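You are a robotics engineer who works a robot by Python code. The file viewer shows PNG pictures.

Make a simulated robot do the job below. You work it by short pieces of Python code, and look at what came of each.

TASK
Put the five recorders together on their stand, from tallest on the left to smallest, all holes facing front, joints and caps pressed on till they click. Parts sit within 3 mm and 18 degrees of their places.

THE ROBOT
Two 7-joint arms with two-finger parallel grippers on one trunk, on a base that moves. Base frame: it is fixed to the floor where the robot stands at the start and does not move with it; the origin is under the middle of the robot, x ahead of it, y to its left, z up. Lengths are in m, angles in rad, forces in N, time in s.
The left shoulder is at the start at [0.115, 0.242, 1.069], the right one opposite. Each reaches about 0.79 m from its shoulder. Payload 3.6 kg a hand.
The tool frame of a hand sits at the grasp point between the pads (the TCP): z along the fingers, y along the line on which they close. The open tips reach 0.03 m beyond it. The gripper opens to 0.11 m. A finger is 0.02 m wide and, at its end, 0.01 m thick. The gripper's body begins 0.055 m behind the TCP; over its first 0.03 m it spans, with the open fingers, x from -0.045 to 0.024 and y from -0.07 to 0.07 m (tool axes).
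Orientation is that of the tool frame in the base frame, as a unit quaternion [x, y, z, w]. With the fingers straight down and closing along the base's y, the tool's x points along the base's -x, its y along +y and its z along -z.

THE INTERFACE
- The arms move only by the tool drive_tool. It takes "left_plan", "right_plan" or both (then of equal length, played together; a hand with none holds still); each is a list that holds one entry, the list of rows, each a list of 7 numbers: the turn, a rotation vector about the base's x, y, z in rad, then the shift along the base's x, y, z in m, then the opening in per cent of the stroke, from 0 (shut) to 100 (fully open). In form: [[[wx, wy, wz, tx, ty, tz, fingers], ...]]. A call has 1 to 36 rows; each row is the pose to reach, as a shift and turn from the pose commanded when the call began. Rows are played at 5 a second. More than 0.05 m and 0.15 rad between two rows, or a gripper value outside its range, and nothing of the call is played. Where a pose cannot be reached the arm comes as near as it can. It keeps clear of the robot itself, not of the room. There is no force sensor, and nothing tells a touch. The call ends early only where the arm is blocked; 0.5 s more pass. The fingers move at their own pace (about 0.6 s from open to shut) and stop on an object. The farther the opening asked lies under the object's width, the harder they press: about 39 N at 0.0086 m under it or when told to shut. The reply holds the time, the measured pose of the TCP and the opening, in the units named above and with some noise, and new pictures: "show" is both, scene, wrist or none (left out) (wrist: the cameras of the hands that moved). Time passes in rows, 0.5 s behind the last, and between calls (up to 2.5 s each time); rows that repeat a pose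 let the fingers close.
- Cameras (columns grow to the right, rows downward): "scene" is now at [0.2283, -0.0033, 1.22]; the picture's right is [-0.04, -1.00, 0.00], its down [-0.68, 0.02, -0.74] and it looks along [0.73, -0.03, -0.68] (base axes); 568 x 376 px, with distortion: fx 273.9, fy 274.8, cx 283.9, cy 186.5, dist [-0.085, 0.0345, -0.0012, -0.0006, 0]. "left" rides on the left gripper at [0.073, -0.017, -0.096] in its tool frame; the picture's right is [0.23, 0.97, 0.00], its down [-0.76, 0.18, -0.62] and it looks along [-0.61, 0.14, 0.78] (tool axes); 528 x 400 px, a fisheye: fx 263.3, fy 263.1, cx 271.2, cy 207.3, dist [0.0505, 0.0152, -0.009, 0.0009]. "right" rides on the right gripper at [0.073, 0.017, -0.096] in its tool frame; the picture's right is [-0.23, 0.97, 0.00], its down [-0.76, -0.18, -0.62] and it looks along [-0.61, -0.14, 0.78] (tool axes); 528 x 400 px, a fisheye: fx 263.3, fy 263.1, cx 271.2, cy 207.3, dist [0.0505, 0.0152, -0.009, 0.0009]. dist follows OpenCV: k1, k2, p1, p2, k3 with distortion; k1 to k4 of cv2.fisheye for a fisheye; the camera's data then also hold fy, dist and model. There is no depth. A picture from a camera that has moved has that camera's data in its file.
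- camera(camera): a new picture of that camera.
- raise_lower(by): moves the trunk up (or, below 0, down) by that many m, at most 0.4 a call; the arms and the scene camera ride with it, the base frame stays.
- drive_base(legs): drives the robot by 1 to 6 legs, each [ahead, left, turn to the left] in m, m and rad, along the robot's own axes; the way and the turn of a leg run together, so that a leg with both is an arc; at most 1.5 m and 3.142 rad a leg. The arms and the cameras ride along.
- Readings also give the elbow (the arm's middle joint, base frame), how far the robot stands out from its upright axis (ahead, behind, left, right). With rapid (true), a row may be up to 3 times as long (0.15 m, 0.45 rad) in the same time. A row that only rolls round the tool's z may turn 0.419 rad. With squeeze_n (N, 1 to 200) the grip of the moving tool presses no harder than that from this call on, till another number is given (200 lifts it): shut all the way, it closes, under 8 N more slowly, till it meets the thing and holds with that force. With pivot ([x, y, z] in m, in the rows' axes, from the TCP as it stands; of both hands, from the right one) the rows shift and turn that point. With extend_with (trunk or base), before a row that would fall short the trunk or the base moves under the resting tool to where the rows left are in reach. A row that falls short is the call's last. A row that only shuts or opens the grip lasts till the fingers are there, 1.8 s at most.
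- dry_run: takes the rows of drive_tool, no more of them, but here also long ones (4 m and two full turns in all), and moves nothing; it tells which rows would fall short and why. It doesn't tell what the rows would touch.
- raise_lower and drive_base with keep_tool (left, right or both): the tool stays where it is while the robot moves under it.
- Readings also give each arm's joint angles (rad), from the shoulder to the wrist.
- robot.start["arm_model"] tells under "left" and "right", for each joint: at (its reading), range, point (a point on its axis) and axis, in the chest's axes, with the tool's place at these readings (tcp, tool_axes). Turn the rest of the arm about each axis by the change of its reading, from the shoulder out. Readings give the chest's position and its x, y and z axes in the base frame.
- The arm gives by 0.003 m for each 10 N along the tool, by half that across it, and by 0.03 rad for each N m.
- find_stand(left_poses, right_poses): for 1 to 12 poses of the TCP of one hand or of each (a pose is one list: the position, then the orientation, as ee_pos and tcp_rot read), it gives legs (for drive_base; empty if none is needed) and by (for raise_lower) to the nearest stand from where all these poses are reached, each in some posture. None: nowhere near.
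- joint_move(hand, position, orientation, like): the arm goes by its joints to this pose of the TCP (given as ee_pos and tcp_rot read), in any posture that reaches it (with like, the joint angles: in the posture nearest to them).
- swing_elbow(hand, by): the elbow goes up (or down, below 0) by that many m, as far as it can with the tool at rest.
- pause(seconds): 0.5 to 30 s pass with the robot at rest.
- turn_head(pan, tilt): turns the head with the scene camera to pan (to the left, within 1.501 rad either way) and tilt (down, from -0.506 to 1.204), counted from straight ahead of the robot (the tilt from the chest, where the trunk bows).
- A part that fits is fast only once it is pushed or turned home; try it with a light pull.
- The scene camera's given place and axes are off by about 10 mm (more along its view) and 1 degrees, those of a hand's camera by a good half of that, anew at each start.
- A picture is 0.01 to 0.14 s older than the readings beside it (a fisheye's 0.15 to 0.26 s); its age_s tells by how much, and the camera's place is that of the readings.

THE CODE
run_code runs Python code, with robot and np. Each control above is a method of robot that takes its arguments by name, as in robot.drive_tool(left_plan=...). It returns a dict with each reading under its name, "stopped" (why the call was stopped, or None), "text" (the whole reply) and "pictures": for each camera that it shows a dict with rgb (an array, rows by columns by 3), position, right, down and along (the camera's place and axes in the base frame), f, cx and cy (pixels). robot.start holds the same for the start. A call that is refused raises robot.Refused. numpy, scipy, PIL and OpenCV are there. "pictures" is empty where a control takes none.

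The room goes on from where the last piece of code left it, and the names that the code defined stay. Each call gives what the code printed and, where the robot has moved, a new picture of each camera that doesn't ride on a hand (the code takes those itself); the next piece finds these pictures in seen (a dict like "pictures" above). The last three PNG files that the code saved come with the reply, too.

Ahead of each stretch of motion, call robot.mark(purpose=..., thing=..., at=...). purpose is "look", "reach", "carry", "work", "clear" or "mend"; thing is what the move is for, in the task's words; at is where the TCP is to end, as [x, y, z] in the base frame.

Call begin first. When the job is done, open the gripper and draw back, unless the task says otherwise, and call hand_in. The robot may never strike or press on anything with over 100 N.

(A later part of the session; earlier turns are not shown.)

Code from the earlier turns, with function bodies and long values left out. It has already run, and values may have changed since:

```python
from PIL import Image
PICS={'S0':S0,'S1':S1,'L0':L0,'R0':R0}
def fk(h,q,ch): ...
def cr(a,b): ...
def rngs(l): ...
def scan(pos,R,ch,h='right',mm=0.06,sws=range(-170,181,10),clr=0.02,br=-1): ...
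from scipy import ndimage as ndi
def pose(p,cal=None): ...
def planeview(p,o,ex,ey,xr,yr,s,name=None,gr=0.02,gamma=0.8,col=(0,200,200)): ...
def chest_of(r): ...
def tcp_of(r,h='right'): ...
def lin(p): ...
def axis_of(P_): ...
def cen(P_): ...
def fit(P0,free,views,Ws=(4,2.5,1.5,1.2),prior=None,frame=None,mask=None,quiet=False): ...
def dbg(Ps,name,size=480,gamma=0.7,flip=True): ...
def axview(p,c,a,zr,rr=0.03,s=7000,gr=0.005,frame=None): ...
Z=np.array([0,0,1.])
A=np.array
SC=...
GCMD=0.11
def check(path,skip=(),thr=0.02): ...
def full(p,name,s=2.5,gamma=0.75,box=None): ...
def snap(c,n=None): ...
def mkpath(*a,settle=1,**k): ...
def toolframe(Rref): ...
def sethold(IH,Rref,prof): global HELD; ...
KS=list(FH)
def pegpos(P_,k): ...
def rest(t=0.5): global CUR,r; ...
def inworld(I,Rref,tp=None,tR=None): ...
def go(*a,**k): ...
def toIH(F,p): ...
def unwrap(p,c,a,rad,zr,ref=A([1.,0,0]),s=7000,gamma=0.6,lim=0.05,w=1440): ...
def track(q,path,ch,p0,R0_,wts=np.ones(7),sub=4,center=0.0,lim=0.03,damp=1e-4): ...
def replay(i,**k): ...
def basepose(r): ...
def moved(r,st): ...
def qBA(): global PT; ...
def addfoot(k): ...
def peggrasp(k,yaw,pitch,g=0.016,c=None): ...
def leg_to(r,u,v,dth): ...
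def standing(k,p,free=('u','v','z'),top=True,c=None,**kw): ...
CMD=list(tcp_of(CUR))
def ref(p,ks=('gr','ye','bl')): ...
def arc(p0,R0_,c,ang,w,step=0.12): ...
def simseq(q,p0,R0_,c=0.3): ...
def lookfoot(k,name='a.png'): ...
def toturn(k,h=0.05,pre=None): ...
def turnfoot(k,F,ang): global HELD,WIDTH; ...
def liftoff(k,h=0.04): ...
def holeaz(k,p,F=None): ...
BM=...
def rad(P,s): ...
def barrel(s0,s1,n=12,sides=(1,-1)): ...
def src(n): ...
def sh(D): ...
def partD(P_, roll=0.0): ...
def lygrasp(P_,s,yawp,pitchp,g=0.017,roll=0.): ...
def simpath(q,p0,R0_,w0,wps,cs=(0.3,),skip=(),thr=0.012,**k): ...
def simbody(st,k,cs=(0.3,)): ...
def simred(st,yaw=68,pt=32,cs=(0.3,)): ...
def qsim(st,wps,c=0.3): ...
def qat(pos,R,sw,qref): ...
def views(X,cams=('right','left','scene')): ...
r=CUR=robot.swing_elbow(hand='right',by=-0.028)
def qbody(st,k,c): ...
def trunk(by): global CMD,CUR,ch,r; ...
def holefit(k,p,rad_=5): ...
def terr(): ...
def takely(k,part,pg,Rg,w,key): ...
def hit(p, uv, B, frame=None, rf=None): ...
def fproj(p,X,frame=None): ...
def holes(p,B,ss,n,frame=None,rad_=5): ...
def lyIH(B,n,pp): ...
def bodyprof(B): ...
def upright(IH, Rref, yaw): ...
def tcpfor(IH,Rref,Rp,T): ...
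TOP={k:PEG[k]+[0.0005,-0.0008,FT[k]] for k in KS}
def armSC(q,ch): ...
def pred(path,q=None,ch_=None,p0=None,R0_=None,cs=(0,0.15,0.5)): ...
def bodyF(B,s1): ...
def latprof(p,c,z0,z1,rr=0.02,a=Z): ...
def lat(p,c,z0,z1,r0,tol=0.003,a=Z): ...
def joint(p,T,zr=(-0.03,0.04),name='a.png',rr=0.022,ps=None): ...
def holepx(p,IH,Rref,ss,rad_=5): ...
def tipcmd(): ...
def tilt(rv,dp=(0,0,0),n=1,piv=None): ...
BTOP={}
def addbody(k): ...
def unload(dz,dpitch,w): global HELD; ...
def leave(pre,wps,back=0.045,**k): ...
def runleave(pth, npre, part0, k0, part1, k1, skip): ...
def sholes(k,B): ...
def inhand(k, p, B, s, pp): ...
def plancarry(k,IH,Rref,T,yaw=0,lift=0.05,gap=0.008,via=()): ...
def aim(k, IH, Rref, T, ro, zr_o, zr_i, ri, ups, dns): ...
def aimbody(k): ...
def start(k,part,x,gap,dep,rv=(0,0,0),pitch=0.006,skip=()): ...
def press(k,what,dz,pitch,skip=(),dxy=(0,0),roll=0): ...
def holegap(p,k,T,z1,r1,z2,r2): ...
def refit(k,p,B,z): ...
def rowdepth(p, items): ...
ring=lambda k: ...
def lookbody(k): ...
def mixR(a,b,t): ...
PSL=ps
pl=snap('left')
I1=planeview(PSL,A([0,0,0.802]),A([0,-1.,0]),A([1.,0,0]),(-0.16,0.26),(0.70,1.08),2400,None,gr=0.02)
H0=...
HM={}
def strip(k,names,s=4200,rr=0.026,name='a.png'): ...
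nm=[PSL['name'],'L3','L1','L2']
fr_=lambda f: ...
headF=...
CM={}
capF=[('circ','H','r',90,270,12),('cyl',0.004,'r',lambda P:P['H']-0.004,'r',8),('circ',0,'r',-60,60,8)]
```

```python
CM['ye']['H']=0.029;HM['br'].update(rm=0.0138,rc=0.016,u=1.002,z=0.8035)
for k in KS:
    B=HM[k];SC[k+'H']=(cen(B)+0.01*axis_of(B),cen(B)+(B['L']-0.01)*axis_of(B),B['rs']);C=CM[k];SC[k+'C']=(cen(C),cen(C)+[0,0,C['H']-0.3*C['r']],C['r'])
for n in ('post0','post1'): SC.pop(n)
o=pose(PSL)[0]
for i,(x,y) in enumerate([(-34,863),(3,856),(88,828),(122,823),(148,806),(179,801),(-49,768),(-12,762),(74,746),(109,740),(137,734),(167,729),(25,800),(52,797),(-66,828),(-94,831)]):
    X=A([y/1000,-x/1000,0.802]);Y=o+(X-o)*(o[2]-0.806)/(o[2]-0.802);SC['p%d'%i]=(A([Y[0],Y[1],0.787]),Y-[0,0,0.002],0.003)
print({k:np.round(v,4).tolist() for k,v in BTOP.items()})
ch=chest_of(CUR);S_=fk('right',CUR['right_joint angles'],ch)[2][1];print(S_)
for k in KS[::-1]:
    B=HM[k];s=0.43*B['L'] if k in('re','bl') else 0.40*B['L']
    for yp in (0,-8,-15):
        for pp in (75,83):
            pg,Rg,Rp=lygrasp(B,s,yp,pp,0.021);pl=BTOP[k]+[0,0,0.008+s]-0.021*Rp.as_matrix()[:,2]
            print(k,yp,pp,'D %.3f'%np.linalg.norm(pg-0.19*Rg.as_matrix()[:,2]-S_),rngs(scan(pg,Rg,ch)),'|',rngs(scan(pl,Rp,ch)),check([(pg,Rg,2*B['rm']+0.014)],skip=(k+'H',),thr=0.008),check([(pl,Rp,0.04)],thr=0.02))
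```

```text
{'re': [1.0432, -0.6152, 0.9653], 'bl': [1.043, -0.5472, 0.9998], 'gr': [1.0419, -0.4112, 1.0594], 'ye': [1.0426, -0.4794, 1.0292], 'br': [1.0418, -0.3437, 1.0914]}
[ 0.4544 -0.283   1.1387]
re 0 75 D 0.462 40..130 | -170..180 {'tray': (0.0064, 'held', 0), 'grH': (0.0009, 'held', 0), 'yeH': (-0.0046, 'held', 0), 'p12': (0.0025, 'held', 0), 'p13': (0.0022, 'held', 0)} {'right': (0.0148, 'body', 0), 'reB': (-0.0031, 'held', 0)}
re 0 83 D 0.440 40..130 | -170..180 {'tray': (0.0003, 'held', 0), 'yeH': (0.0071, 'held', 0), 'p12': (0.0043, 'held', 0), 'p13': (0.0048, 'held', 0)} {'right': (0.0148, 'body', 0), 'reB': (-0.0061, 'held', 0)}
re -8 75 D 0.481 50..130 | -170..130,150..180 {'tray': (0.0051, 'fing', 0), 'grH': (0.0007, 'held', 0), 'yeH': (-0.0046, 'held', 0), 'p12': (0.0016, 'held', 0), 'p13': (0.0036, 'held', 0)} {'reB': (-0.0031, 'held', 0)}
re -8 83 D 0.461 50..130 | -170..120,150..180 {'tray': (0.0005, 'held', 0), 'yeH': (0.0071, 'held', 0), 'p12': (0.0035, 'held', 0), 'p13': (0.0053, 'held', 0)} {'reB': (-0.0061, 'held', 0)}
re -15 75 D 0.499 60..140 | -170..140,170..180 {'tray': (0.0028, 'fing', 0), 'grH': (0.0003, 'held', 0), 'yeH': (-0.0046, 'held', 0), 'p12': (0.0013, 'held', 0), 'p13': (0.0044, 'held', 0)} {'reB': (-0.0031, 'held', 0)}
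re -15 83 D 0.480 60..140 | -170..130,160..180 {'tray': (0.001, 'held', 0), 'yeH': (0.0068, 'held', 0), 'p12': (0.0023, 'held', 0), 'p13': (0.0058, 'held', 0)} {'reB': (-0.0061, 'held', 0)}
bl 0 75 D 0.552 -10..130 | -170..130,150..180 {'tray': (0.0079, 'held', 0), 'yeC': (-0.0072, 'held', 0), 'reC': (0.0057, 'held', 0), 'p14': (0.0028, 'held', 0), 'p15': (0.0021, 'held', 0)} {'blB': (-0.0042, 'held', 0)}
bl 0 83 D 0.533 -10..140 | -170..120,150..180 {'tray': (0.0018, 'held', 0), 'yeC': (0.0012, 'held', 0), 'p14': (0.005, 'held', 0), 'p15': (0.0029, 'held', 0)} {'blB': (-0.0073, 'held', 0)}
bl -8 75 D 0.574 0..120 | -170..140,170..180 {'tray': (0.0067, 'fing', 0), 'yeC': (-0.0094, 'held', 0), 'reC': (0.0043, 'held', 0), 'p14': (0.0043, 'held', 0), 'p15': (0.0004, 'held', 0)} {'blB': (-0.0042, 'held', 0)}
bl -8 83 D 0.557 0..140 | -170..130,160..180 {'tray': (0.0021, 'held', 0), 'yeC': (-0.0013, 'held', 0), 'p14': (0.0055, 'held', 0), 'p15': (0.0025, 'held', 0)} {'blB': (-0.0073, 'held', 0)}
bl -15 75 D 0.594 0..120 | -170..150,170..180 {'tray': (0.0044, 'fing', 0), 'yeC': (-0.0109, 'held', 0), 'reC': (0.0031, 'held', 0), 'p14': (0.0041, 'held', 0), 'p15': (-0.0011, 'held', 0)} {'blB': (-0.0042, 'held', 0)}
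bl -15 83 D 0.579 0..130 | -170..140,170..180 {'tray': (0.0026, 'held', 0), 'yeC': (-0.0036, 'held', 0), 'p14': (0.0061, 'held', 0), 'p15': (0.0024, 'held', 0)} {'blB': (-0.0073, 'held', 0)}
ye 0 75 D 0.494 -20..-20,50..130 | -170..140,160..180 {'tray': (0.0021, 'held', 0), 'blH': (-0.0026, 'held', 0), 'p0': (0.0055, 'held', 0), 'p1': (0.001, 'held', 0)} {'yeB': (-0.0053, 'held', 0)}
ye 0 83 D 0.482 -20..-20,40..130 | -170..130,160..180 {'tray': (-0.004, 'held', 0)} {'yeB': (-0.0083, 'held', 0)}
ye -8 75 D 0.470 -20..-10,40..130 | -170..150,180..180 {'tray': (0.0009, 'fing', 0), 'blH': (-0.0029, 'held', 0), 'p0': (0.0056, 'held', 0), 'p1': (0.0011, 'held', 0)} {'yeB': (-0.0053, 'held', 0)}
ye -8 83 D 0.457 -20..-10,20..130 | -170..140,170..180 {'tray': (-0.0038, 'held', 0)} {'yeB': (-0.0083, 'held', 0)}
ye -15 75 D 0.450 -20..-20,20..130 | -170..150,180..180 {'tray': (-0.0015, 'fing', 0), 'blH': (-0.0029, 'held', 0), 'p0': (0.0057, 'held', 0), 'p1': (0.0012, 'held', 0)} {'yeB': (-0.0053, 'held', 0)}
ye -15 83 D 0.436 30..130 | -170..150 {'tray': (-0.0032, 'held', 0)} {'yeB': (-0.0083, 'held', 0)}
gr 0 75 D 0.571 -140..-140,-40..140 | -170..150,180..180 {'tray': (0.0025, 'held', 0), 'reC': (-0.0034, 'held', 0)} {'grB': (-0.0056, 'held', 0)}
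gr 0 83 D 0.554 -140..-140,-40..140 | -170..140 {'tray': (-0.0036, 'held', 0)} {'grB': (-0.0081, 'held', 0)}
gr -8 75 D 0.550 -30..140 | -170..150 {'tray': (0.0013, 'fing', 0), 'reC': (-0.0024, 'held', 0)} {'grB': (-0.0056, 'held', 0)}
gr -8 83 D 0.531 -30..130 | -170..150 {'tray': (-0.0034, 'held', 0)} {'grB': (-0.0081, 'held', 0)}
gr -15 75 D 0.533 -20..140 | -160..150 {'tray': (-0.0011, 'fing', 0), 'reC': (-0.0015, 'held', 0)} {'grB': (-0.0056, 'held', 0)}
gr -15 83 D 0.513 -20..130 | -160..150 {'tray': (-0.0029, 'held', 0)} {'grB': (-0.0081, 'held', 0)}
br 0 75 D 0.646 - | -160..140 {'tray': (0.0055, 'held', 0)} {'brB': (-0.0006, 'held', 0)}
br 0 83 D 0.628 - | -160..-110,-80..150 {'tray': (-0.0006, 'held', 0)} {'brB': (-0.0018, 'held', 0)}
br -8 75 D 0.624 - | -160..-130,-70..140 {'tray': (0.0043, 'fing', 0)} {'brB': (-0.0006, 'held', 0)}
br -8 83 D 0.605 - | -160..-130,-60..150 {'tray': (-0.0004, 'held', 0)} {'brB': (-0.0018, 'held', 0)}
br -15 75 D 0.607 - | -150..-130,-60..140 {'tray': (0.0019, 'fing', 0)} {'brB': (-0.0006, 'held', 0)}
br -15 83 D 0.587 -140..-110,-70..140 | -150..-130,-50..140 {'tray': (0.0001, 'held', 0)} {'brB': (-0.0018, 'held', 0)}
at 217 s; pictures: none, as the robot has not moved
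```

```python
HELD=None
HP={'re':(0.039,-3,75,0.020),'bl':(0.045,0,76,0.020),'ye':(0.050,-3,76,0.022),'gr':(0.055,-5,78,0.022),'br':(0.058,-12,88,0.021)}
def qhead(st,k,c):
    s,yp,pp,g=HP[k];pg,Rg,Rp=lygrasp(HM[k],s,yp,pp,g)
    s1,t1=qsim(st,[(st[1]+[-0.06,0.0,0.006],st[2],None),(pg+[0,0,0.06],Rg,0.04),(pg,Rg,None,0.02)],c)
    pl=BTOP[k]+[0,0,0.008+s]-g*Rp.as_matrix()[:,2]
    s2,t2=qsim(s1,[(pg+[0,0,0.06],Rg,None),(pl+[-0.07,0.01,0.01],Rp,None),(pl,Rp,None)],c)
    print(' ',k,np.round(s1[0],1),t1,'|',t2,np.round(s2[0],1),check([(pg,Rg,2*HM[k]['rm']+0.014)],skip=(k+'H',),thr=0.008));return s2
st0=(A(CUR['right_joint angles']),CMD[0],CMD[1],0.04)
for c in (0.0,0.3):
    st=st0
    for k in KS[::-1]: st=qhead(st,k,c)
```

```text
re [ 1.   0.4 -0.8  1.6  2.2 -2.7  2.5] sw  45 err0.000 mg0.06 q6[-2.80 -1.05] cl0.019 | sw  -1 err0.000 mg0.04 q6[-2.83 -1.24] cl0.019 [ 0.6  0.7  1.   1.4  1.1 -1.2 -0.3] {'tray': (0.0058, 'fing', 0)}
  bl [ 1.  -0.4  0.   1.1  1.2 -2.8  2.1] sw -15 err0.063 mg0.04 q6[-2.82 -1.28] cl0.015 | sw -15 err0.061 mg0.04 q6[-2.82 -1.49] cl0.031 [ 0.8  0.5  1.   1.6  1.  -1.5 -0.2] {}
  ye [ 1.   0.4 -0.7  1.5  1.8 -2.8  0.6] sw  43 err0.000 mg0.03 q6[-2.83 -1.54] cl0.031 | sw   2 err0.000 mg0.03 q6[-2.83 -1.46] cl0.040 [ 0.7  0.6  0.7  1.8  0.8 -1.5  0.2] {'tray': (0.0035, 'fing', 0)}
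  gr [ 1.1  0.2 -0.6  1.1  1.3 -2.5  0.3] sw  34 err0.000 mg0.04 q6[-2.83 -1.51] cl0.045 | sw  13 err0.000 mg0.03 q6[-2.83 -1.50] cl0.057 [ 0.7  0.6  0.5  1.9  0.7 -1.5  0.5] {'tray': (0.003, 'fing', 0)}
  br [ 1.2  0.2 -0.6  0.8  1.  -1.9 -0.1] sw  35 err0.000 mg0.38 q6[-2.27 -1.55] cl0.058 | sw  25 err0.000 mg0.27 q6[-2.26 -1.45] cl0.064 [ 0.8  0.6  0.1  2.   0.3 -1.4  0.9] {'tray': (0.003, 'fing', 0)}
  re [ 1.2  0.5 -1.1  1.6  2.1 -2.2  2.3] sw  63 err0.000 mg0.05 q6[-2.81 -1.05] cl0.026 | sw 104 err0.000 mg0.27 q6[-2.24 -0.07] cl0.044 [ 1.5  1.8 -1.6  1.4  0.2 -0.1  1.5] {'tray': (0.0058, 'fing', 0)}
  bl [ 1.3  0.2 -1.2  1.1  2.  -2.   2.1] sw  65 err0.000 mg0.31 q6[-2.25 -0.09] cl0.044 | sw 102 err0.000 mg0.27 q6[-2.13 -0.25] cl0.042 [ 1.3  1.8 -1.3  1.6  0.4 -0.2  1.4] {}
  ye [-1.1  2.5  0.8  1.7  2.  -1.3  0.1] sw 125 err0.049 mg0.03 q6[-1.51 -0.26] cl0.041 | sw  34 err0.000 mg0.03 q6[-1.60 -1.22] cl0.069 [ 0.3  1.   0.7  1.8  1.  -1.2  0.5] {'tray': (0.0035, 'fing', 0)}
  gr [ 1.3  0.5 -1.   1.3  1.8 -2.3  0.5] sw  64 err0.000 mg0.36 q6[-2.50 -1.26] cl0.081 | sw  90 err0.000 mg0.33 q6[-2.44 -0.89] cl0.049 [ 1.1  1.7 -0.8  1.9  0.8 -0.9  1.5] {'tray': (0.003, 'fing', 0)}
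  br [ 1.3  0.5 -0.9  1.1  1.4 -2.   0.1] sw  57 err0.000 mg0.39 q6[-2.13 -0.89] cl0.049 | sw  71 err0.000 mg0.25 q6[-2.16 -1.41] cl0.069 [ 0.8  1.4 -0.3  2.   0.6 -1.4  1.6] {'tray': (0.003, 'fing', 0)}
at 217 s; pictures: none, as the robot has not moved
```

```python
k='re';s,yp,pp,g=HP[k];pg,Rg,Rp=lygrasp(HM[k],s,yp,pp,g)
pre=unload(0.0085,0.018,0.039)
for via in ([],[(A([0.86,-0.25,0.93]),mixR(CMD[1],Rg,0.7),None)],[(A([0.84,-0.20,0.95]),mixR(CMD[1],Rg,0.3),None)]):
    pth=leave(pre,via+[(pg+[0.005,-0.015,0.06],Rg,0.034),(pg+[0,0,0.033],Rg,None)],blend=0.035);pred(pth);go([],extra=pth,dry=True,skip=('brB',));print(check(pth[4:]))
```

```text
c 0 [ 1.08  0.44 -0.85  1.62  2.32 -2.65  2.62] sw 51 maxerr 0.0000 minmarg 0.03 q6 [-2.83 -1.03] {'table': 0.024}
  c 0.15 [ 1.17  0.5  -1.    1.62  2.25 -2.41  2.47] sw 59 maxerr 0.0000 minmarg 0.05 q6 [-2.82 -1.03] {'table': 0.031}
  c 0.5 [ 1.33  0.57 -1.24  1.62  2.22 -2.13  2.32] sw 72 maxerr 0.0000 minmarg 0.20 q6 [-2.67 -1.03] {'table': 0.046}
17 rows; clear {'reH': (0.015, 'fing', 16)}
every row is in reach
{'reH': (0.015, 'fing', 12)}
  c 0 [ 1.12  0.47 -0.93  1.62  2.27 -2.52  2.54] sw 55 maxerr 0.0000 minmarg 0.29 q6 [-2.58 -1.03] {}
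  c 0.15 [ 1.23  0.53 -1.1   1.62  2.23 -2.3   2.41] sw 65 maxerr 0.0000 minmarg 0.38 q6 [-2.48 -1.03] {}
  c 0.5 [ 1.37  0.58 -1.3   1.62  2.22 -2.08  2.29] sw 75 maxerr 0.0000 minmarg 0.40 q6 [-2.35 -1.03] {}
19 rows; clear {'reH': (0.015, 'fing', 18)}
every row is in reach
{'reH': (0.015, 'fing', 14)}
  c 0 [ 0.83 -0.36  0.22  1.33  0.89 -2.83  1.75] sw -25 maxerr 0.1084 minmarg 0.03 q6 [-2.83 -1.03] {'table': -0.005}
  c 0.15 [ 0.84 -0.36  0.23  1.32  0.87 -2.81  1.73] sw -26 maxerr 0.1086 minmarg 0.04 q6 [-2.82 -1.03] {'table': -0.006}
  c 0.5 [ 0.84 -0.36  0.23  1.32  0.88 -2.82  1.74] sw -25 maxerr 0.1085 minmarg 0.04 q6 [-2.82 -1.03] {'table': -0.006}
19 rows; clear {'reH': (0.015, 'fing', 18)}
right hand would fall short: row 12, 13, 14, 15, 16, 17, 18, 19 (row 12: the arm would meet the robot's body; short by 0.023 m and 0.14 rad; another posture of the arm reaches the last pose; with extend_with the robot looks for a place from which the rows are in reach)
{'reH': (0.015, 'fing', 14)}
at 217 s; pictures: scene
```

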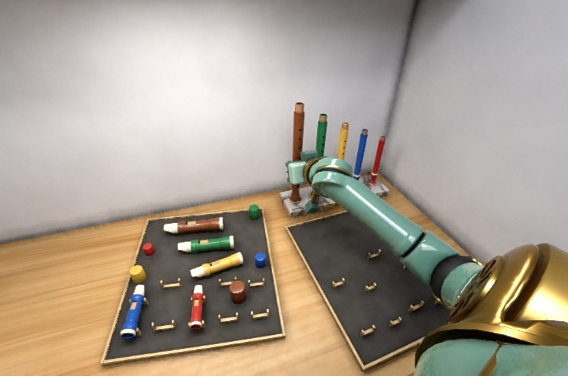

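```python
via=[(A([0.86,-0.25,0.93]),mixR(CMD[1],Rg,0.72),None)]
pth=leave(pre,via+[(pg+[0.005,-0.015,0.06],Rg,0.034),(pg+[0,0,0.033],Rg,None)],blend=0.035)
runleave(pth,2,'body','br','head','re',('brB',));rest();p=snap('right');full(p,'b.png',2.0);ps=snap('scene',10);PSB=ps
B=fit(HM[k],['u','v','az','rm','rs','rc','L'],[(p,headF)],Ws=(6,3,1.5,1.2))
Image.fromarray(np.hstack([np.array(axview(p,cen(B),axis_of(B),(-0.01,0.10),rr=0.02,s=9000,gr=0.005))[:989],np.array(planeview(ps,A([1.0425,-0.48,0]),A([0,-1.,0]),Z,(-0.17,0.17),(0.79,1.12),3000,gr=0.02))[:989]])).save('a.png')
```

```text
2 rows; clear {}
err mm [-2.9  1.2  1.5] mrad [-3.1 -3.1  2.5]
t 218.1 stopped None tcp [ 1.0256 -0.3421  0.9306] w 0.0387 q [ 0.3   0.79  0.09  1.79  0.43 -1.    0.94] sw 48 elb [ 0.599 -0.465  0.923] chest [ 0.34  -0.071  1.142] {'table': 0.063}
17 rows; clear {'reH': (0.015, 'fing', 16)}
err mm [-4.  -0.1  3.2] mrad [ 1.5  0.8 -0.4]
t 221.8 stopped None tcp [ 0.7753 -0.0347  0.8599] w 0.034 q [ 1.19  0.52 -1.05  1.63  2.22 -2.34  2.43] sw 62 elb [ 0.737 -0.307  0.996] chest [ 0.341 -0.071  1.142] {}
t 222.3 moved [ 0.1 -0.1  0. ] [ 1.2 -2.4 -2.2]
u=0.7341(0.1) v=-0.0287(0.1) az=-0.1556(2.8) rm=0.0095(0.1) rs=0.0110(0.1) rc=0.0113(0.1) L=0.0886(0.2) [('R68', 50, 50, 0.16)]
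at 222 s; pictures: scene, b.png, a.png
```

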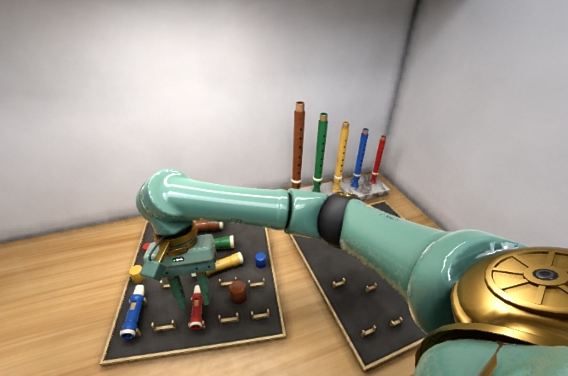

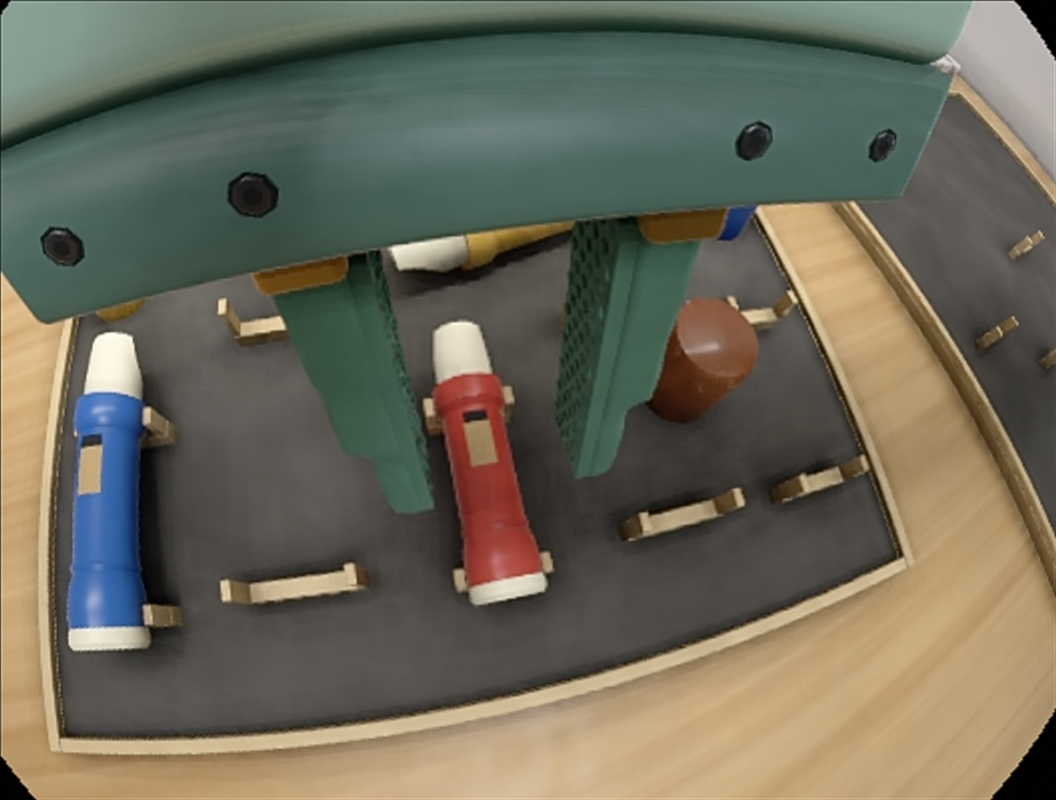

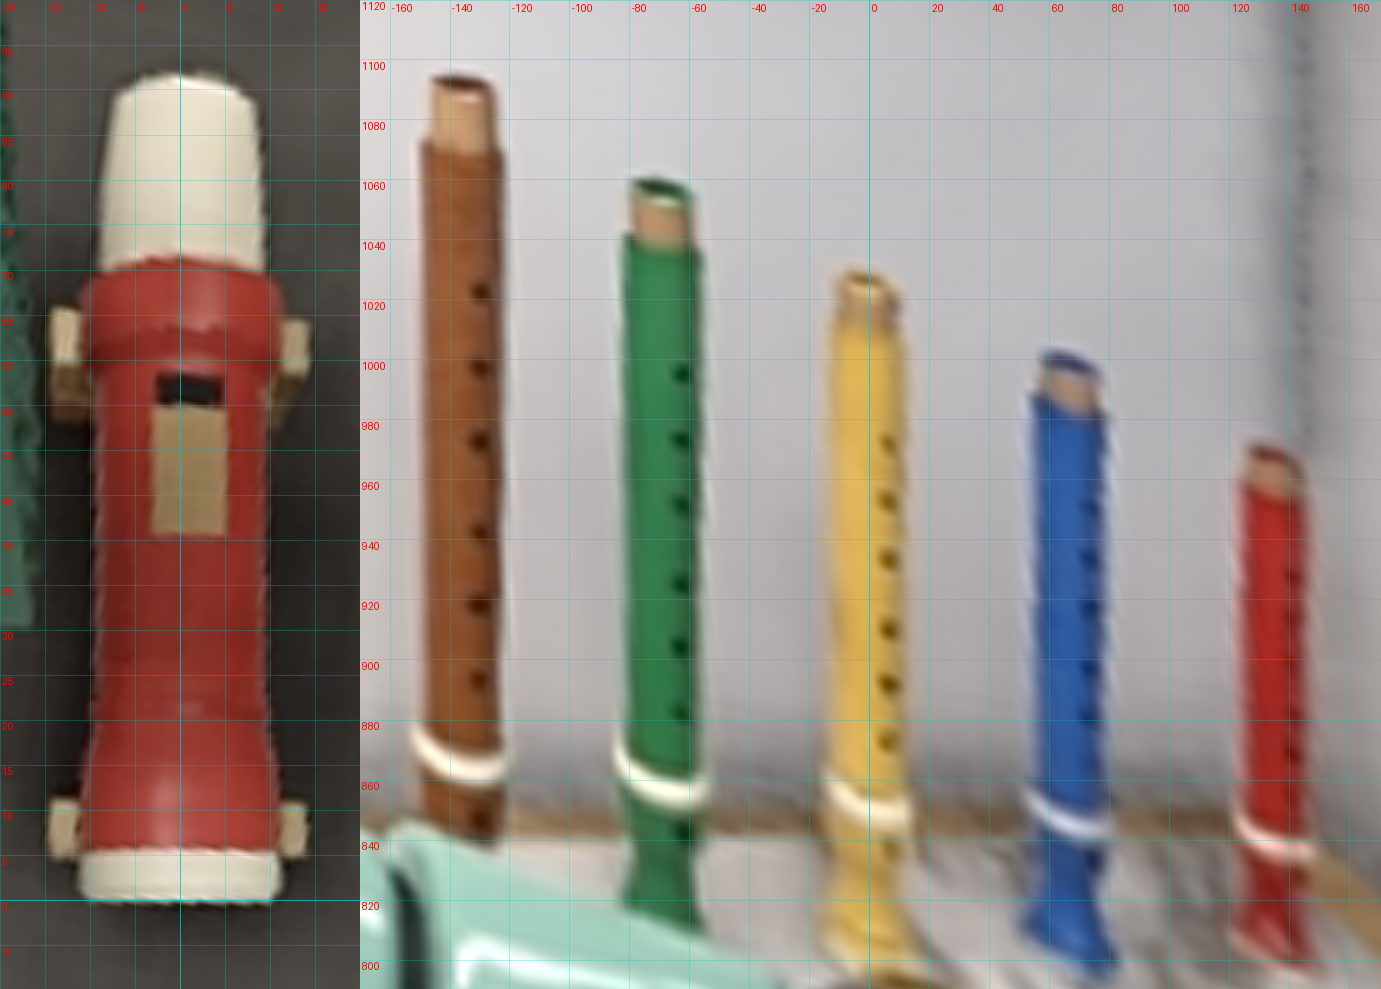

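```python
for kk,z in zip(KS,(1.0915,1.058,1.026,0.9985,0.966)): BTOP[kk][2]=z
def winroll(p,B,frame=None,n0=Z):
    # middle of the tan lip under the window
    a=axis_of(B);n0=n0-a*(a@n0);n0/=np.linalg.norm(n0);e=cr(a,n0);t=np.linspace(-0.9,0.9,181);ss=np.linspace(0.48,0.56,7)*B['L']
    X=cen(B)+ss[:,None,None]*a+B['rm']*(np.cos(t)[:,None]*n0+np.sin(t)[:,None]*e)[None];uv=fproj(p,X.reshape(-1,3),frame);L=lin(p)
    V=np.stack([ndi.map_coordinates(L[i],[uv[:,1],uv[:,0]],order=3,prefilter=False,mode='nearest') for i in range(3)],-1).reshape(7,181,3).mean(0);G=np.linalg.norm(np.gradient(V,axis=0),axis=1)
    best=max((G[i]*G[j],i,j) for i in range(15,166) for j in range(i+50,min(i+100,171)));m=(t[best[1]]+t[best[2]])/2;print('window roll %.1f width %.1f'%(np.rad2deg(m),np.rad2deg(t[best[2]]-t[best[1]])));return m,np.cos(m)*n0+np.sin(m)*e
def headprof(B): return [(0,B['rs']),(0.15*B['L'],B['rs']),(0.4*B['L'],B['rm']),(0.6*B['L'],B['rm']),(0.73*B['L'],B['rc']),(B['L'],0.8*B['rm'])]
def headinhand(k,p,B,s,pp):
    L=B['L'];F=[('cyl',0.02*L,'rr',0.045*L,'rr',3),('cyl',0.08*L,'rs',0.14*L,'rs',4),('circ',fr_(0.058),'rs',-60,60,8),('circ',fr_(0.757),'rb',-40,40,8),('cyl',0.52*L,'rm',0.62*L,'rm',5,(1,)),('cyl',0.69*L,'rc',0.74*L,'rc',3,(1,))]
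    B1=fit(dict(B,rr=B['rs']*1.03),['u','v','z','az','rr'],[(p,F)],Ws=(5,3,1.5,1.2));B2=fit(dict(B1,z=0.5*(B1['z']+B['z'])),['u','v','az','rr','rs'],[(p,F)],Ws=(2,1.2));dbg([B2],'a.png',700)
    m,n=winroll(p,B2);tp,tR=tcp_of(CUR);print('axis in tool',tR.inv().apply(cen(B2)+s*axis_of(B2)-tp));return lyIH(B2,n,pp)
HM[k]=fit(B,['u','v','az','rm','rs','rc','L','rb'],[(p,headF)],Ws=(2,1.2),prior={'rb':(B['rc']*0.92,0.0003)});m,n=winroll(p,HM[k])
HP['re']=(0.037,-3,75,0.020);s,yp,pp,g=HP[k];pg,Rg,Rp=lygrasp(HM[k],s,yp,pp,g,roll=0)
takely(k,'head',pg,Rg,0.009,k+'H');rest();p=snap('right');PG=p;full(p,'b.png',2.0)
IH,Rref=headinhand(k,p,HM[k],s,pp)
```

```text
u=0.7341(0.1) v=-0.0287(0.1) az=-0.1555(3.0) rm=0.0095(0.1) rs=0.0110(0.1) rc=0.0114(0.1) L=0.0880(0.3) rb=0.0105(0.3) [('R68', 50, 50, 0.14)]
window roll 0.6 width 48.1
5 rows; clear {'p7': (0.0155, 'fing', 2), 'p8': (0.0179, 'fing', 1), 'p12': (0.0068, 'fing', 4), 'p13': (0.0082, 'fing', 4)}
err mm [-1.9 -0.1  1.3] mrad [3.4 0.4 4.5]
t 223.8 stopped None tcp [ 0.7779 -0.034   0.8218] w 0.0175 q [ 1.09  0.48 -1.    1.57  2.08 -2.31  2.34] sw 58 elb [ 0.721 -0.297  0.972] chest [ 0.341 -0.071  1.142] {'table': 0.068}
at [ 0.002   0.0002 -0.0019]
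t 224.3 moved [0. 0. 0.] [ 0.3 -0.   2. ]
u=0.7347(0.1) v=-0.0287(0.1) z=0.8048(0.2) az=-0.1484(2.5) rr=0.0111(0.1) [('R69', 38, 38, 0.15)]
u=0.7347(0.0) v=-0.0288(0.1) az=-0.1488(2.4) rr=0.0111(0.1) rs=0.0110(0.1) [('R69', 38, 38, 0.16)]
window roll -1.4 width 47.6
axis in tool [ 0.0018 -0.0003  0.0183]
IH [ 0.0173 -0.0004 -0.0435] -0.000928720237819901 0.00015450059730613596 holes at 181.4
at 224 s; pictures: scene, b.png, a.png
```

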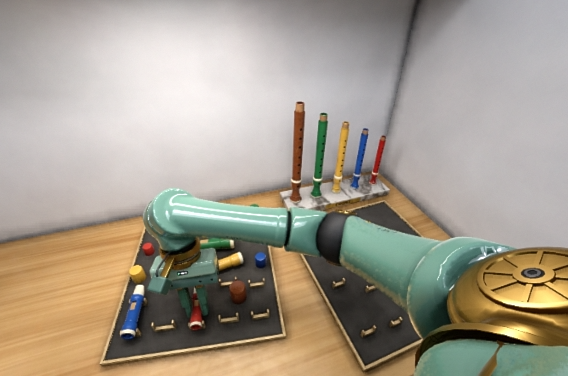

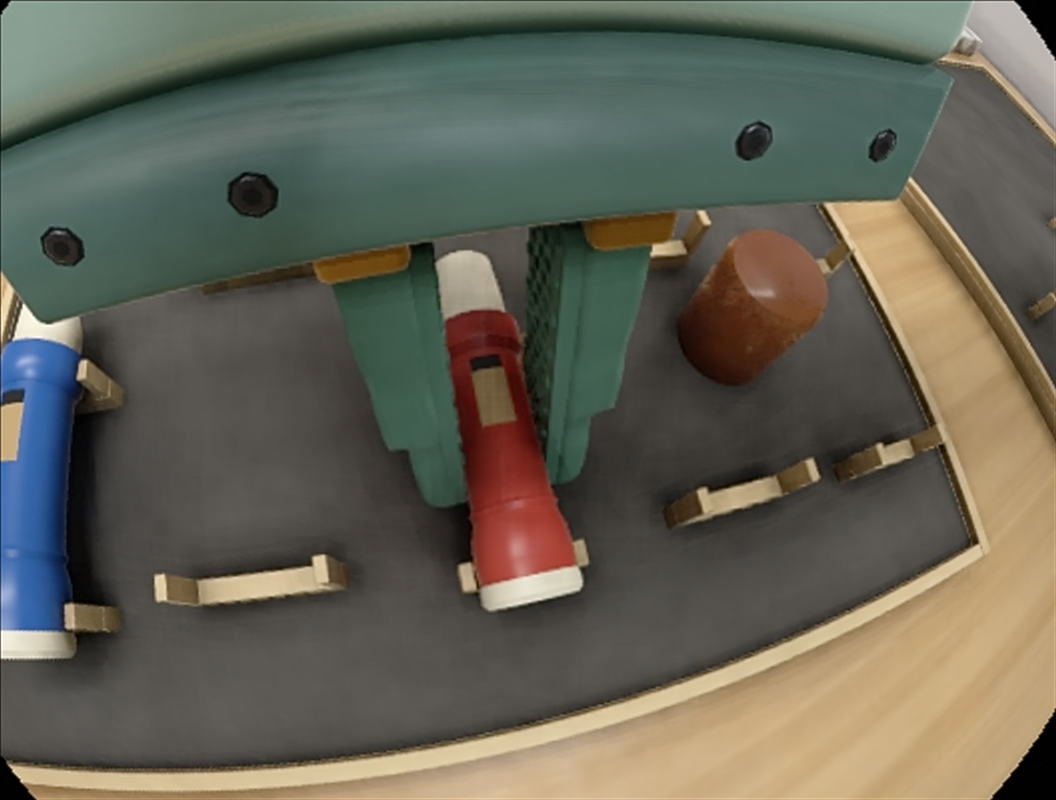

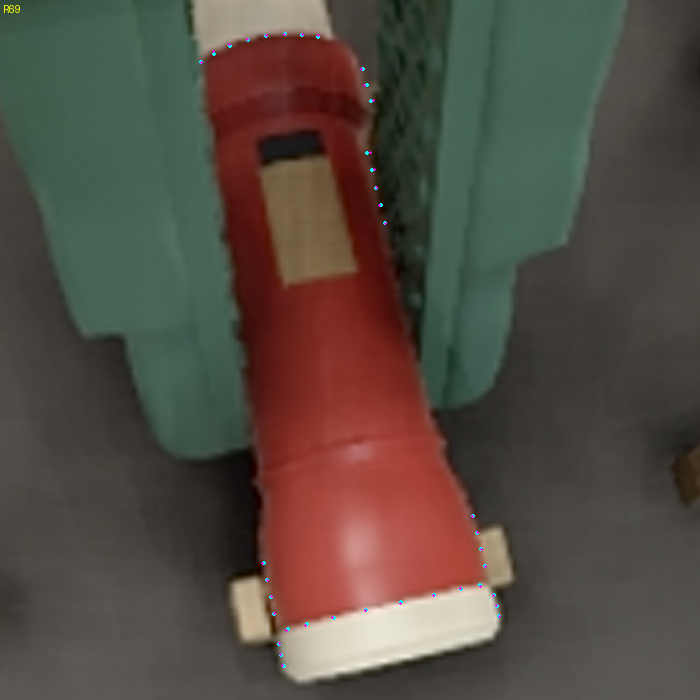

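```python
IH['tv']=0.004;IH['v']=-0.0005;sethold(IH,Rref,headprof(IH));SC.pop(k+'H',None)
for kk in KS: SC[kk+'B']=(TOP[kk].copy(),BTOP[kk]-[0,0,BM[kk]['rb']],BM[kk]['rb'])
def planhead(k,yaw,fr=(0.3,),gap=0.009,T=None,pos=0.5,dz=0.0,du=0.0):
    Rp=upright(IH,Rref,yaw);hov=tcpfor(IH,Rref,Rp,(BTOP[k] if T is None else T)+[0.0015,0,gap-0.002]);a=CMD[0]+[0,0,0.055];b=hov+[-0.06,0.012,0.008];W=[]
    for f in fr:
        m=a+(b-a)*pos+[du,0,dz];w_=[(a,CMD[1],None),(m,mixR(CMD[1],Rp,f),None),(b,Rp,None),(hov,Rp,None,0.025)];pth=mkpath(CMD[0],CMD[1],GCMD,w_,settle=0,blend=0.035);print(f,len(pth),check(pth));pred(pth);W.append(w_)
    return W
W=planhead(k,-4,(0.3,0.5,0.7))
```

```text
0.3 22 {'tray': (0.016, 'fing', 0), 'right': (0.0196, 'body', 21), 'reB': (0.0086, 'held', 20), 'p12': (0.0051, 'held', 0), 'p13': (0.0062, 'held', 0)}
  c 0 [ 1.57  1.74 -1.66  1.35  0.11 -0.1   1.63] sw 104 maxerr 0.0000 minmarg 0.47 q6 [-2.39 -0.1 ] {'right': 0.039}
  c 0.15 [ 1.61  1.74 -1.69  1.35  0.19 -0.1   1.54] sw 103 maxerr 0.0000 minmarg 0.47 q6 [-2.31 -0.1 ] {'right': 0.038}
  c 0.5 [ 1.6   1.74 -1.68  1.35  0.17 -0.1   1.56] sw 103 maxerr 0.0000 minmarg 0.47 q6 [-2.25 -0.1 ] {'right': 0.038}
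0.5 21 {'tray': (0.0161, 'fing', 0), 'right': (0.0196, 'body', 20), 'reB': (0.0086, 'held', 19), 'p12': (0.0051, 'held', 0), 'p13': (0.0062, 'held', 0)}
  c 0 [ 1.45  1.74 -1.57  1.35 -0.1  -0.1   1.87] sw 106 maxerr 0.0000 minmarg 0.30 q6 [-2.39 -0.1 ] {'right': 0.041}
  c 0.15 [ 1.52  1.74 -1.62  1.35  0.02 -0.1   1.73] sw 105 maxerr 0.0000 minmarg 0.30 q6 [-2.31 -0.1 ] {'right': 0.039}
  c 0.5 [ 1.54  1.74 -1.64  1.35  0.06 -0.1   1.69] sw 104 maxerr 0.0000 minmarg 0.30 q6 [-2.25 -0.1 ] {'right': 0.039}
0.7 22 {'tray': (0.016, 'fing', 0), 'right': (0.0196, 'body', 21), 'reB': (0.0086, 'held', 20), 'p12': (0.0051, 'held', 0), 'p13': (0.0062, 'held', 0)}
  c 0 [ 1.24  1.74 -1.41  1.35 -0.46 -0.11  2.28] sw 109 maxerr 0.0000 minmarg 0.15 q6 [-2.39 -0.11] {'right': 0.045}
  c 0.15 [ 1.37  1.74 -1.51  1.35 -0.25 -0.1   2.04] sw 107 maxerr 0.0000 minmarg 0.15 q6 [-2.3 -0.1] {'right': 0.041}
  c 0.5 [ 1.44  1.74 -1.56  1.35 -0.13 -0.1   1.9 ] sw 106 maxerr 0.0000 minmarg 0.15 q6 [-2.25 -0.1 ] {'right': 0.04}
at 224 s; pictures: none, as the robot has not moved
```

```python
Rp=upright(IH,Rref,-4);hov=tcpfor(IH,Rref,Rp,BTOP[k]+[0.0015,0,0.007]);st0=(A(CUR['right_joint angles']),CMD[0],CMD[1],GCMD)
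def search(cands,cs=(0,0.2),skip=()):
    for nm,w_ in cands:
        pth=mkpath(CMD[0],CMD[1],GCMD,w_,settle=0,blend=0.035);o=[]
        for c in cs:
            s_,t_=qsim(st0,w_,c);o.append(t_+' q6end %.2f'%s_[0][5])
        print(nm,len(pth),' | '.join(o),{a:b for a,b in check(pth[2:-2],skip,0.012).items() if a[0]!='p'})
a=CMD[0]+[0,0,0.055];b=hov+[-0.06,0.012,0.008];C=[]
for m in ([0.86,-0.2,0.94],[0.86,-0.35,0.92],[0.92,-0.25,0.95],[0.82,-0.35,0.97],[0.93,-0.4,0.94]):
    for f in (0.6,0.95): C.append(((m,f),[(a,CMD[1],None),(A(m),mixR(CMD[1],Rp,f),None),(b,Rp,None),(hov,Rp,None,0.025)]))
search(C)
```

```text
([0.86, -0.2, 0.94], 0.6) 23 sw 108 err0.000 mg0.19 q6[-2.41 -0.11] cl0.045 q6end -0.11 | sw 107 err0.000 mg0.19 q6[-2.31 -0.10] cl0.042 q6end -0.10 {}
([0.86, -0.2, 0.94], 0.95) 27 sw 110 err0.000 mg0.10 q6[-2.45 -0.12] cl0.045 q6end -0.12 | sw 110 err0.000 mg0.10 q6[-2.33 -0.11] cl0.045 q6end -0.11 {}
([0.86, -0.35, 0.92], 0.6) 21 sw 108 err0.000 mg0.20 q6[-2.37 -0.11] cl0.044 q6end -0.11 | sw 106 err0.000 mg0.20 q6[-2.30 -0.10] cl0.041 q6end -0.10 {}
([0.86, -0.35, 0.92], 0.95) 24 sw 119 err0.000 mg0.03 q6[-2.38 -0.20] cl0.067 q6end -0.20 | sw 114 err0.000 mg0.07 q6[-2.30 -0.15] cl0.058 q6end -0.15 {}
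([0.92, -0.25, 0.95], 0.6) 22 sw 108 err0.000 mg0.37 q6[-2.41 -0.11] cl0.053 q6end -0.11 | sw 107 err0.000 mg0.37 q6[-2.31 -0.10] cl0.048 q6end -0.10 {}
([0.92, -0.25, 0.95], 0.95) 26 sw 113 err0.000 mg0.24 q6[-2.41 -0.14] cl0.055 q6end -0.14 | sw 111 err0.000 mg0.24 q6[-2.31 -0.12] cl0.052 q6end -0.12 {}
([0.82, -0.35, 0.97], 0.6) 21 sw 106 err0.000 mg0.04 q6[-2.38 -0.10] cl0.040 q6end -0.10 | sw 105 err0.000 mg0.04 q6[-2.30 -0.10] cl0.038 q6end -0.10 {}
([0.82, -0.35, 0.97], 0.95) 24 sw 112 err0.041 mg0.03 q6[-2.40 -0.13] cl0.052 q6end -0.13 | sw 110 err0.041 mg0.03 q6[-2.31 -0.11] cl0.046 q6end -0.11 {}
([0.93, -0.4, 0.94], 0.6) 21 sw 107 err0.000 mg0.44 q6[-2.38 -0.10] cl0.043 q6end -0.10 | sw 105 err0.000 mg0.44 q6[-2.31 -0.10] cl0.041 q6end -0.10 {}
([0.93, -0.4, 0.94], 0.95) 22 sw 119 err0.000 mg0.03 q6[-2.38 -0.20] cl0.069 q6end -0.20 | sw 113 err0.000 mg0.23 q6[-2.31 -0.14] cl0.057 q6end -0.14 {}
at 224 s; pictures: none, as the robot has not moved
```

```python
def aimhead(k):
    B=BM[k];L=IH['L'];t=B['L']-B['L2'];s=HP[k][0]
    return aim(k,IH,Rref,BTOP[k],B['r2'],(-t+0.004,-0.003),(0.07*L,0.14*L),IH['rs'],[(0.07*L,0.14*L,IH['rs']),(s+0.016,s+0.022,IH['rm'])],[(-t-0.025,-t-0.005,B['rb']),(-t-0.045,-t-0.025,B['rb'])])
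w_=planhead(k,-4,(0.35,))[0]
go(w_,'carry','head of the red recorder',settle=0,blend=0.035);p,ps,x,Wd=aimhead(k)
```

```text
0.35 21 {'tray': (0.0164, 'fing', 0), 'right': (0.0196, 'body', 20), 'reB': (0.0086, 'held', 19), 'p12': (0.0052, 'held', 0), 'p13': (0.0063, 'held', 0)}
  c 0 [ 1.55  1.74 -1.64  1.35  0.07 -0.1   1.68] sw 104 maxerr 0.0000 minmarg 0.43 q6 [-2.39 -0.1 ] {'right': 0.04}
  c 0.15 [ 1.59  1.74 -1.68  1.35  0.16 -0.1   1.58] sw 104 maxerr 0.0000 minmarg 0.43 q6 [-2.31 -0.1 ] {'right': 0.039}
  c 0.5 [ 1.59  1.74 -1.67  1.35  0.15 -0.1   1.59] sw 104 maxerr 0.0000 minmarg 0.43 q6 [-2.25 -0.1 ] {'right': 0.039}
21 rows; clear {'tray': (0.0164, 'fing', 0), 'right': (0.0196, 'body', 20), 'reB': (0.0086, 'held', 19), 'p12': (0.0052, 'held', 0), 'p13': (0.0063, 'held', 0)}
err mm [-1.1  0.3  2.3] mrad [-1.5 -0.4 -0.8]
t 229.0 stopped None tcp [ 1.0265 -0.6133  1.0188] w 0.0175 q [ 1.54  1.74 -1.63  1.36  0.07 -0.1   1.68] sw 104 elb [ 0.564 -0.577  1.142] chest [ 0.341 -0.07   1.14 ] {'right': 0.011}
t 229.5 moved [ 0.5 -0.   0.2] [ 1.6 -0.3  1.2]
held at [0.001  0.0003 0.0095] -0.0007 -0.0
hand: stand [0.28 6.92] held [-0.53 10.7 ]
scene: held [[0.75, 12.06], [-1.08, 10.86]] stand [[0.06, 8.05], [-0.26, 7.89]]
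shift by pictures [ 1.05 -1.01] by readings [-0.97 -0.3 ]
at 229 s; pictures: scene, a.png, b.png
```

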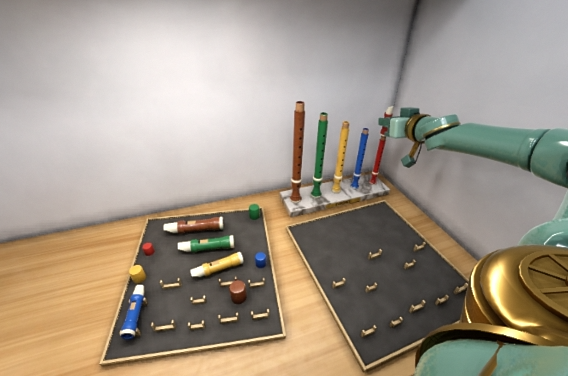

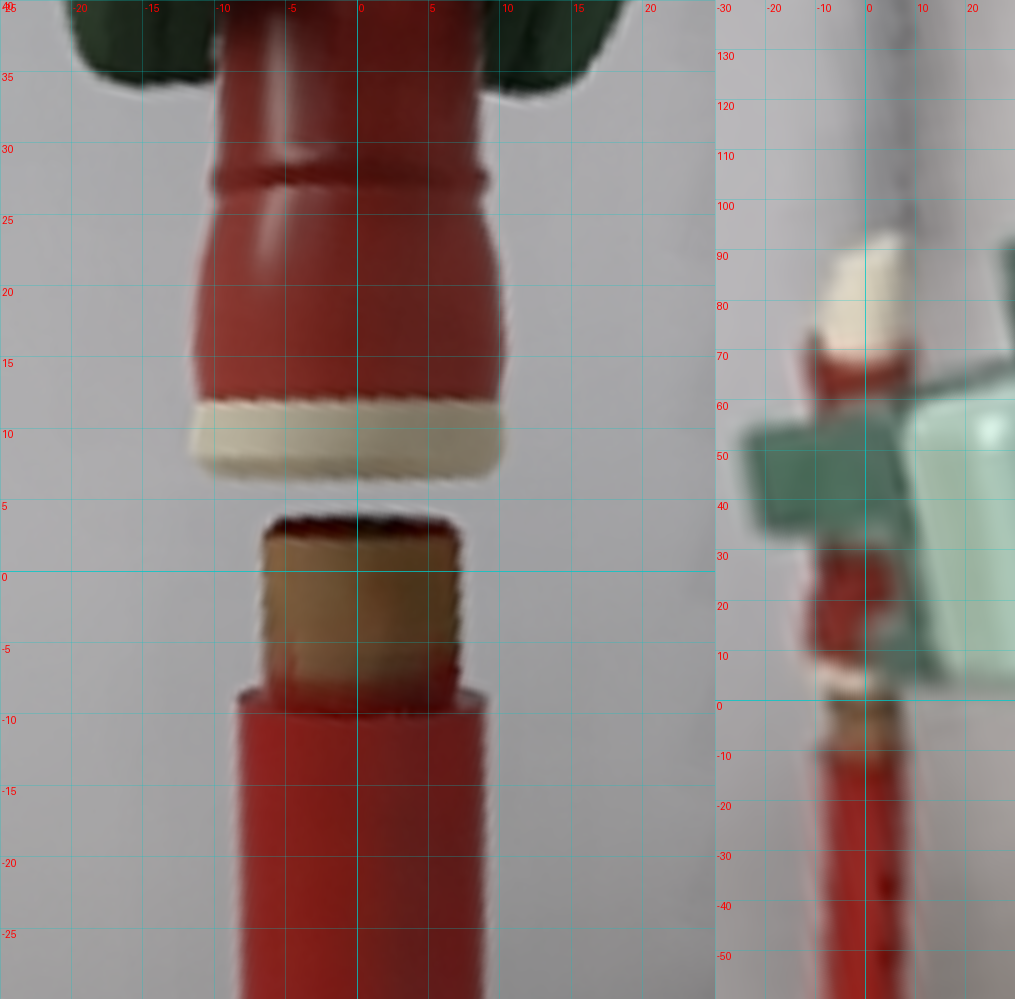

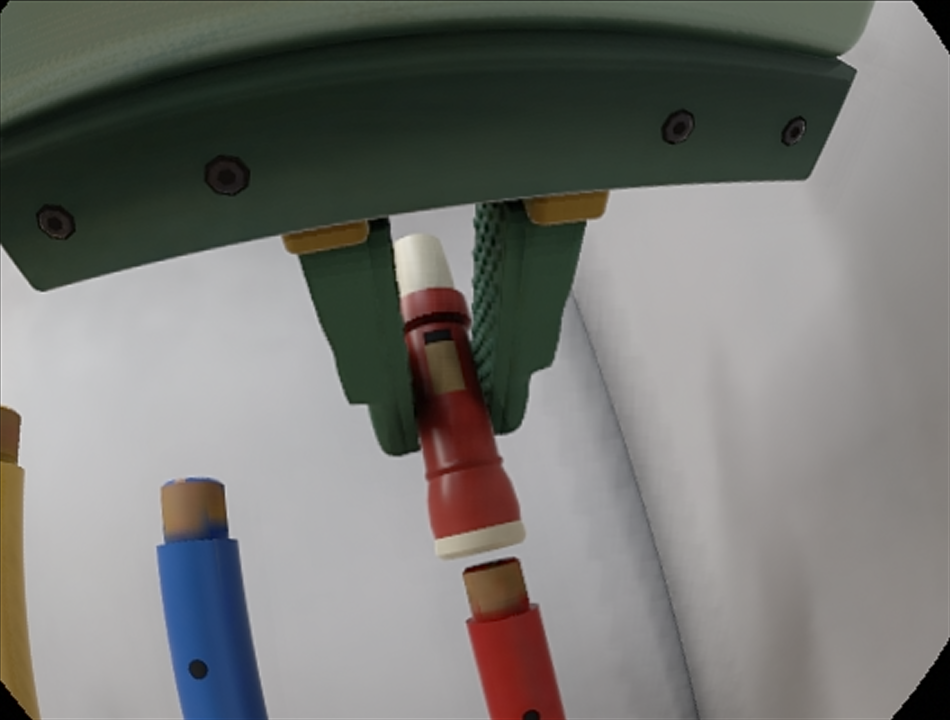

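```python
def headF2(L): return [('cyl',0.02*L,'rr',0.045*L,'rr',3),('cyl',0.08*L,'rs',0.14*L,'rs',4),('circ',fr_(0.058),'rs',-60,60,8),('circ',fr_(0.757),'rb',-40,40,8),('cyl',0.52*L,'rm',0.62*L,'rm',5,(1,)),('cyl',0.69*L,'rc',0.74*L,'rc',3,(1,))]
def refithead(p,IH,dz=0.0):
    I=fit(dict(IH,z=IH['z']+dz),['u','v','z','tv','rr','rs','rm','rc'],[(p,headF2(IH['L']))],frame=toolframe(Rref),Ws=(5,3,1.5,1.2),prior={x:(IH[x]-0.00015,0.0002) for x in('rr','rs','rm','rc')});print('in hand',np.round((cen(I)-cen(IH))*1000,1));W_=inworld(I,Rref);print('tilt',W_['tu'],W_['tv']);return I
I=refithead(p,IH,-0.003);dbg([I],'a.png',700)
```

```text
u=0.0173(0.2) v=-0.0003(0.1) z=-0.0462(0.1) tv=-0.0009(4.4) rr=0.0109(0.1) rs=0.0108(0.1) rm=0.0090(0.2) rc=0.0116(0.3) [('R70', 36, 38, 0.13)]
in hand [-0.   0.2 -2.7]
tilt -0.0010452814232862046 -0.004967750199597589
at 229 s; pictures: a.png
```

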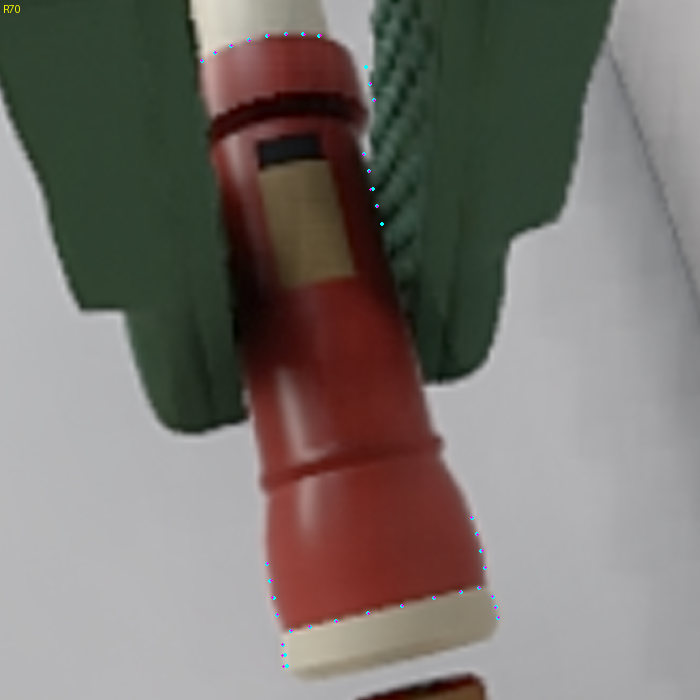

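```python
IH.update(z=I['z'],tv=0.002);PG=p;E0=terr();p=start(k,'head',(-0.0007,-0.0007),0.0032,0.0055,pitch=0.005,skip=('reB',));joint(p,BTOP[k],zr=(-0.035,0.035))
```

```text
5 rows; clear {'right': (0.0189, 'body', 1)}
err mm [-0.3  0.9  3.2] mrad [ 0.5 -2.9  0.4]
t 230.9 stopped None tcp [ 1.0267 -0.6135  1.0111] w 0.0175 q [ 1.61  1.73 -1.71  1.34  0.03 -0.09  1.71] sw 104 elb [ 0.564 -0.576  1.136] chest [ 0.341 -0.07   1.14 ] {'right': 0.011}
t 231.4 moved [-0.5  0.2 -0.1] [0. 0. 0.]
give [-0.2  0.8  0.6]
at 231 s; pictures: scene, a.png
```

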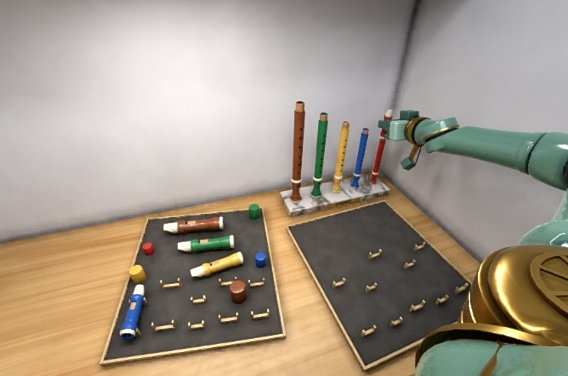

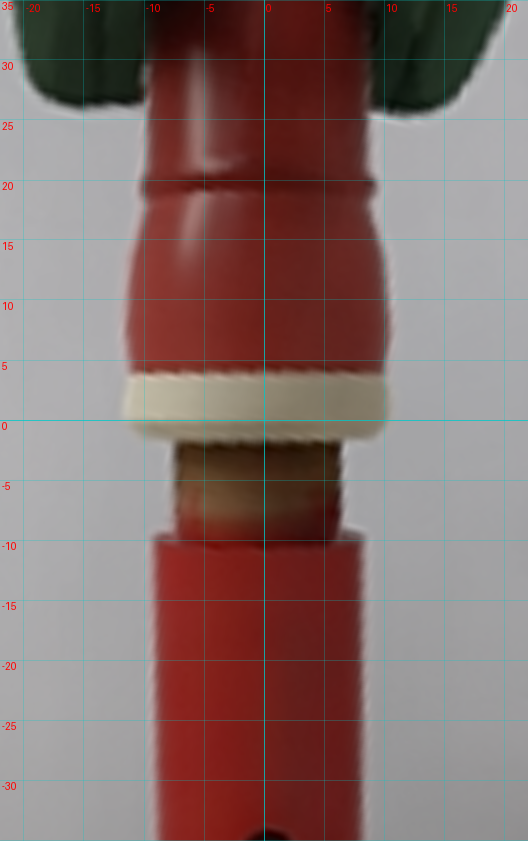

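```python
p=press(k,'joint of head and body',0.012,0.010,skip=('reB',));joint(p,BTOP[k],zr=(-0.045,0.025));I=refithead(p,IH)
```

```text
5 rows; clear {'right': (0.0189, 'body', 0)}
err mm [-1.9  1.4  6.1] mrad [ -2.7 -15.2   0.8]
t 232.7 stopped None tcp [ 1.0256 -0.613   1.0022] w 0.0175 q [ 1.77  1.73 -1.86  1.34 -0.05 -0.1   1.76] sw 103 elb [ 0.563 -0.579  1.127] chest [ 0.34  -0.069  1.14 ] {'right': 0.011}
t 233.2 moved [-0.1  0.   0. ] [0. 0. 0.]
give [-1.4  1.1  3.6] tilt -0.0003 0.0007
u=0.0173(0.2) v=-0.0003(0.1) z=-0.0462(0.1) tv=-0.0018(4.2) rr=0.0109(0.1) rs=0.0108(0.1) rm=0.0090(0.2) rc=0.0116(0.3) [('R72', 37, 38, 0.13)]
in hand [ 0.   0.2 -0. ]
tilt -0.0006109091983932069 -0.003075511973676013
at 233 s; pictures: scene, a.png
```

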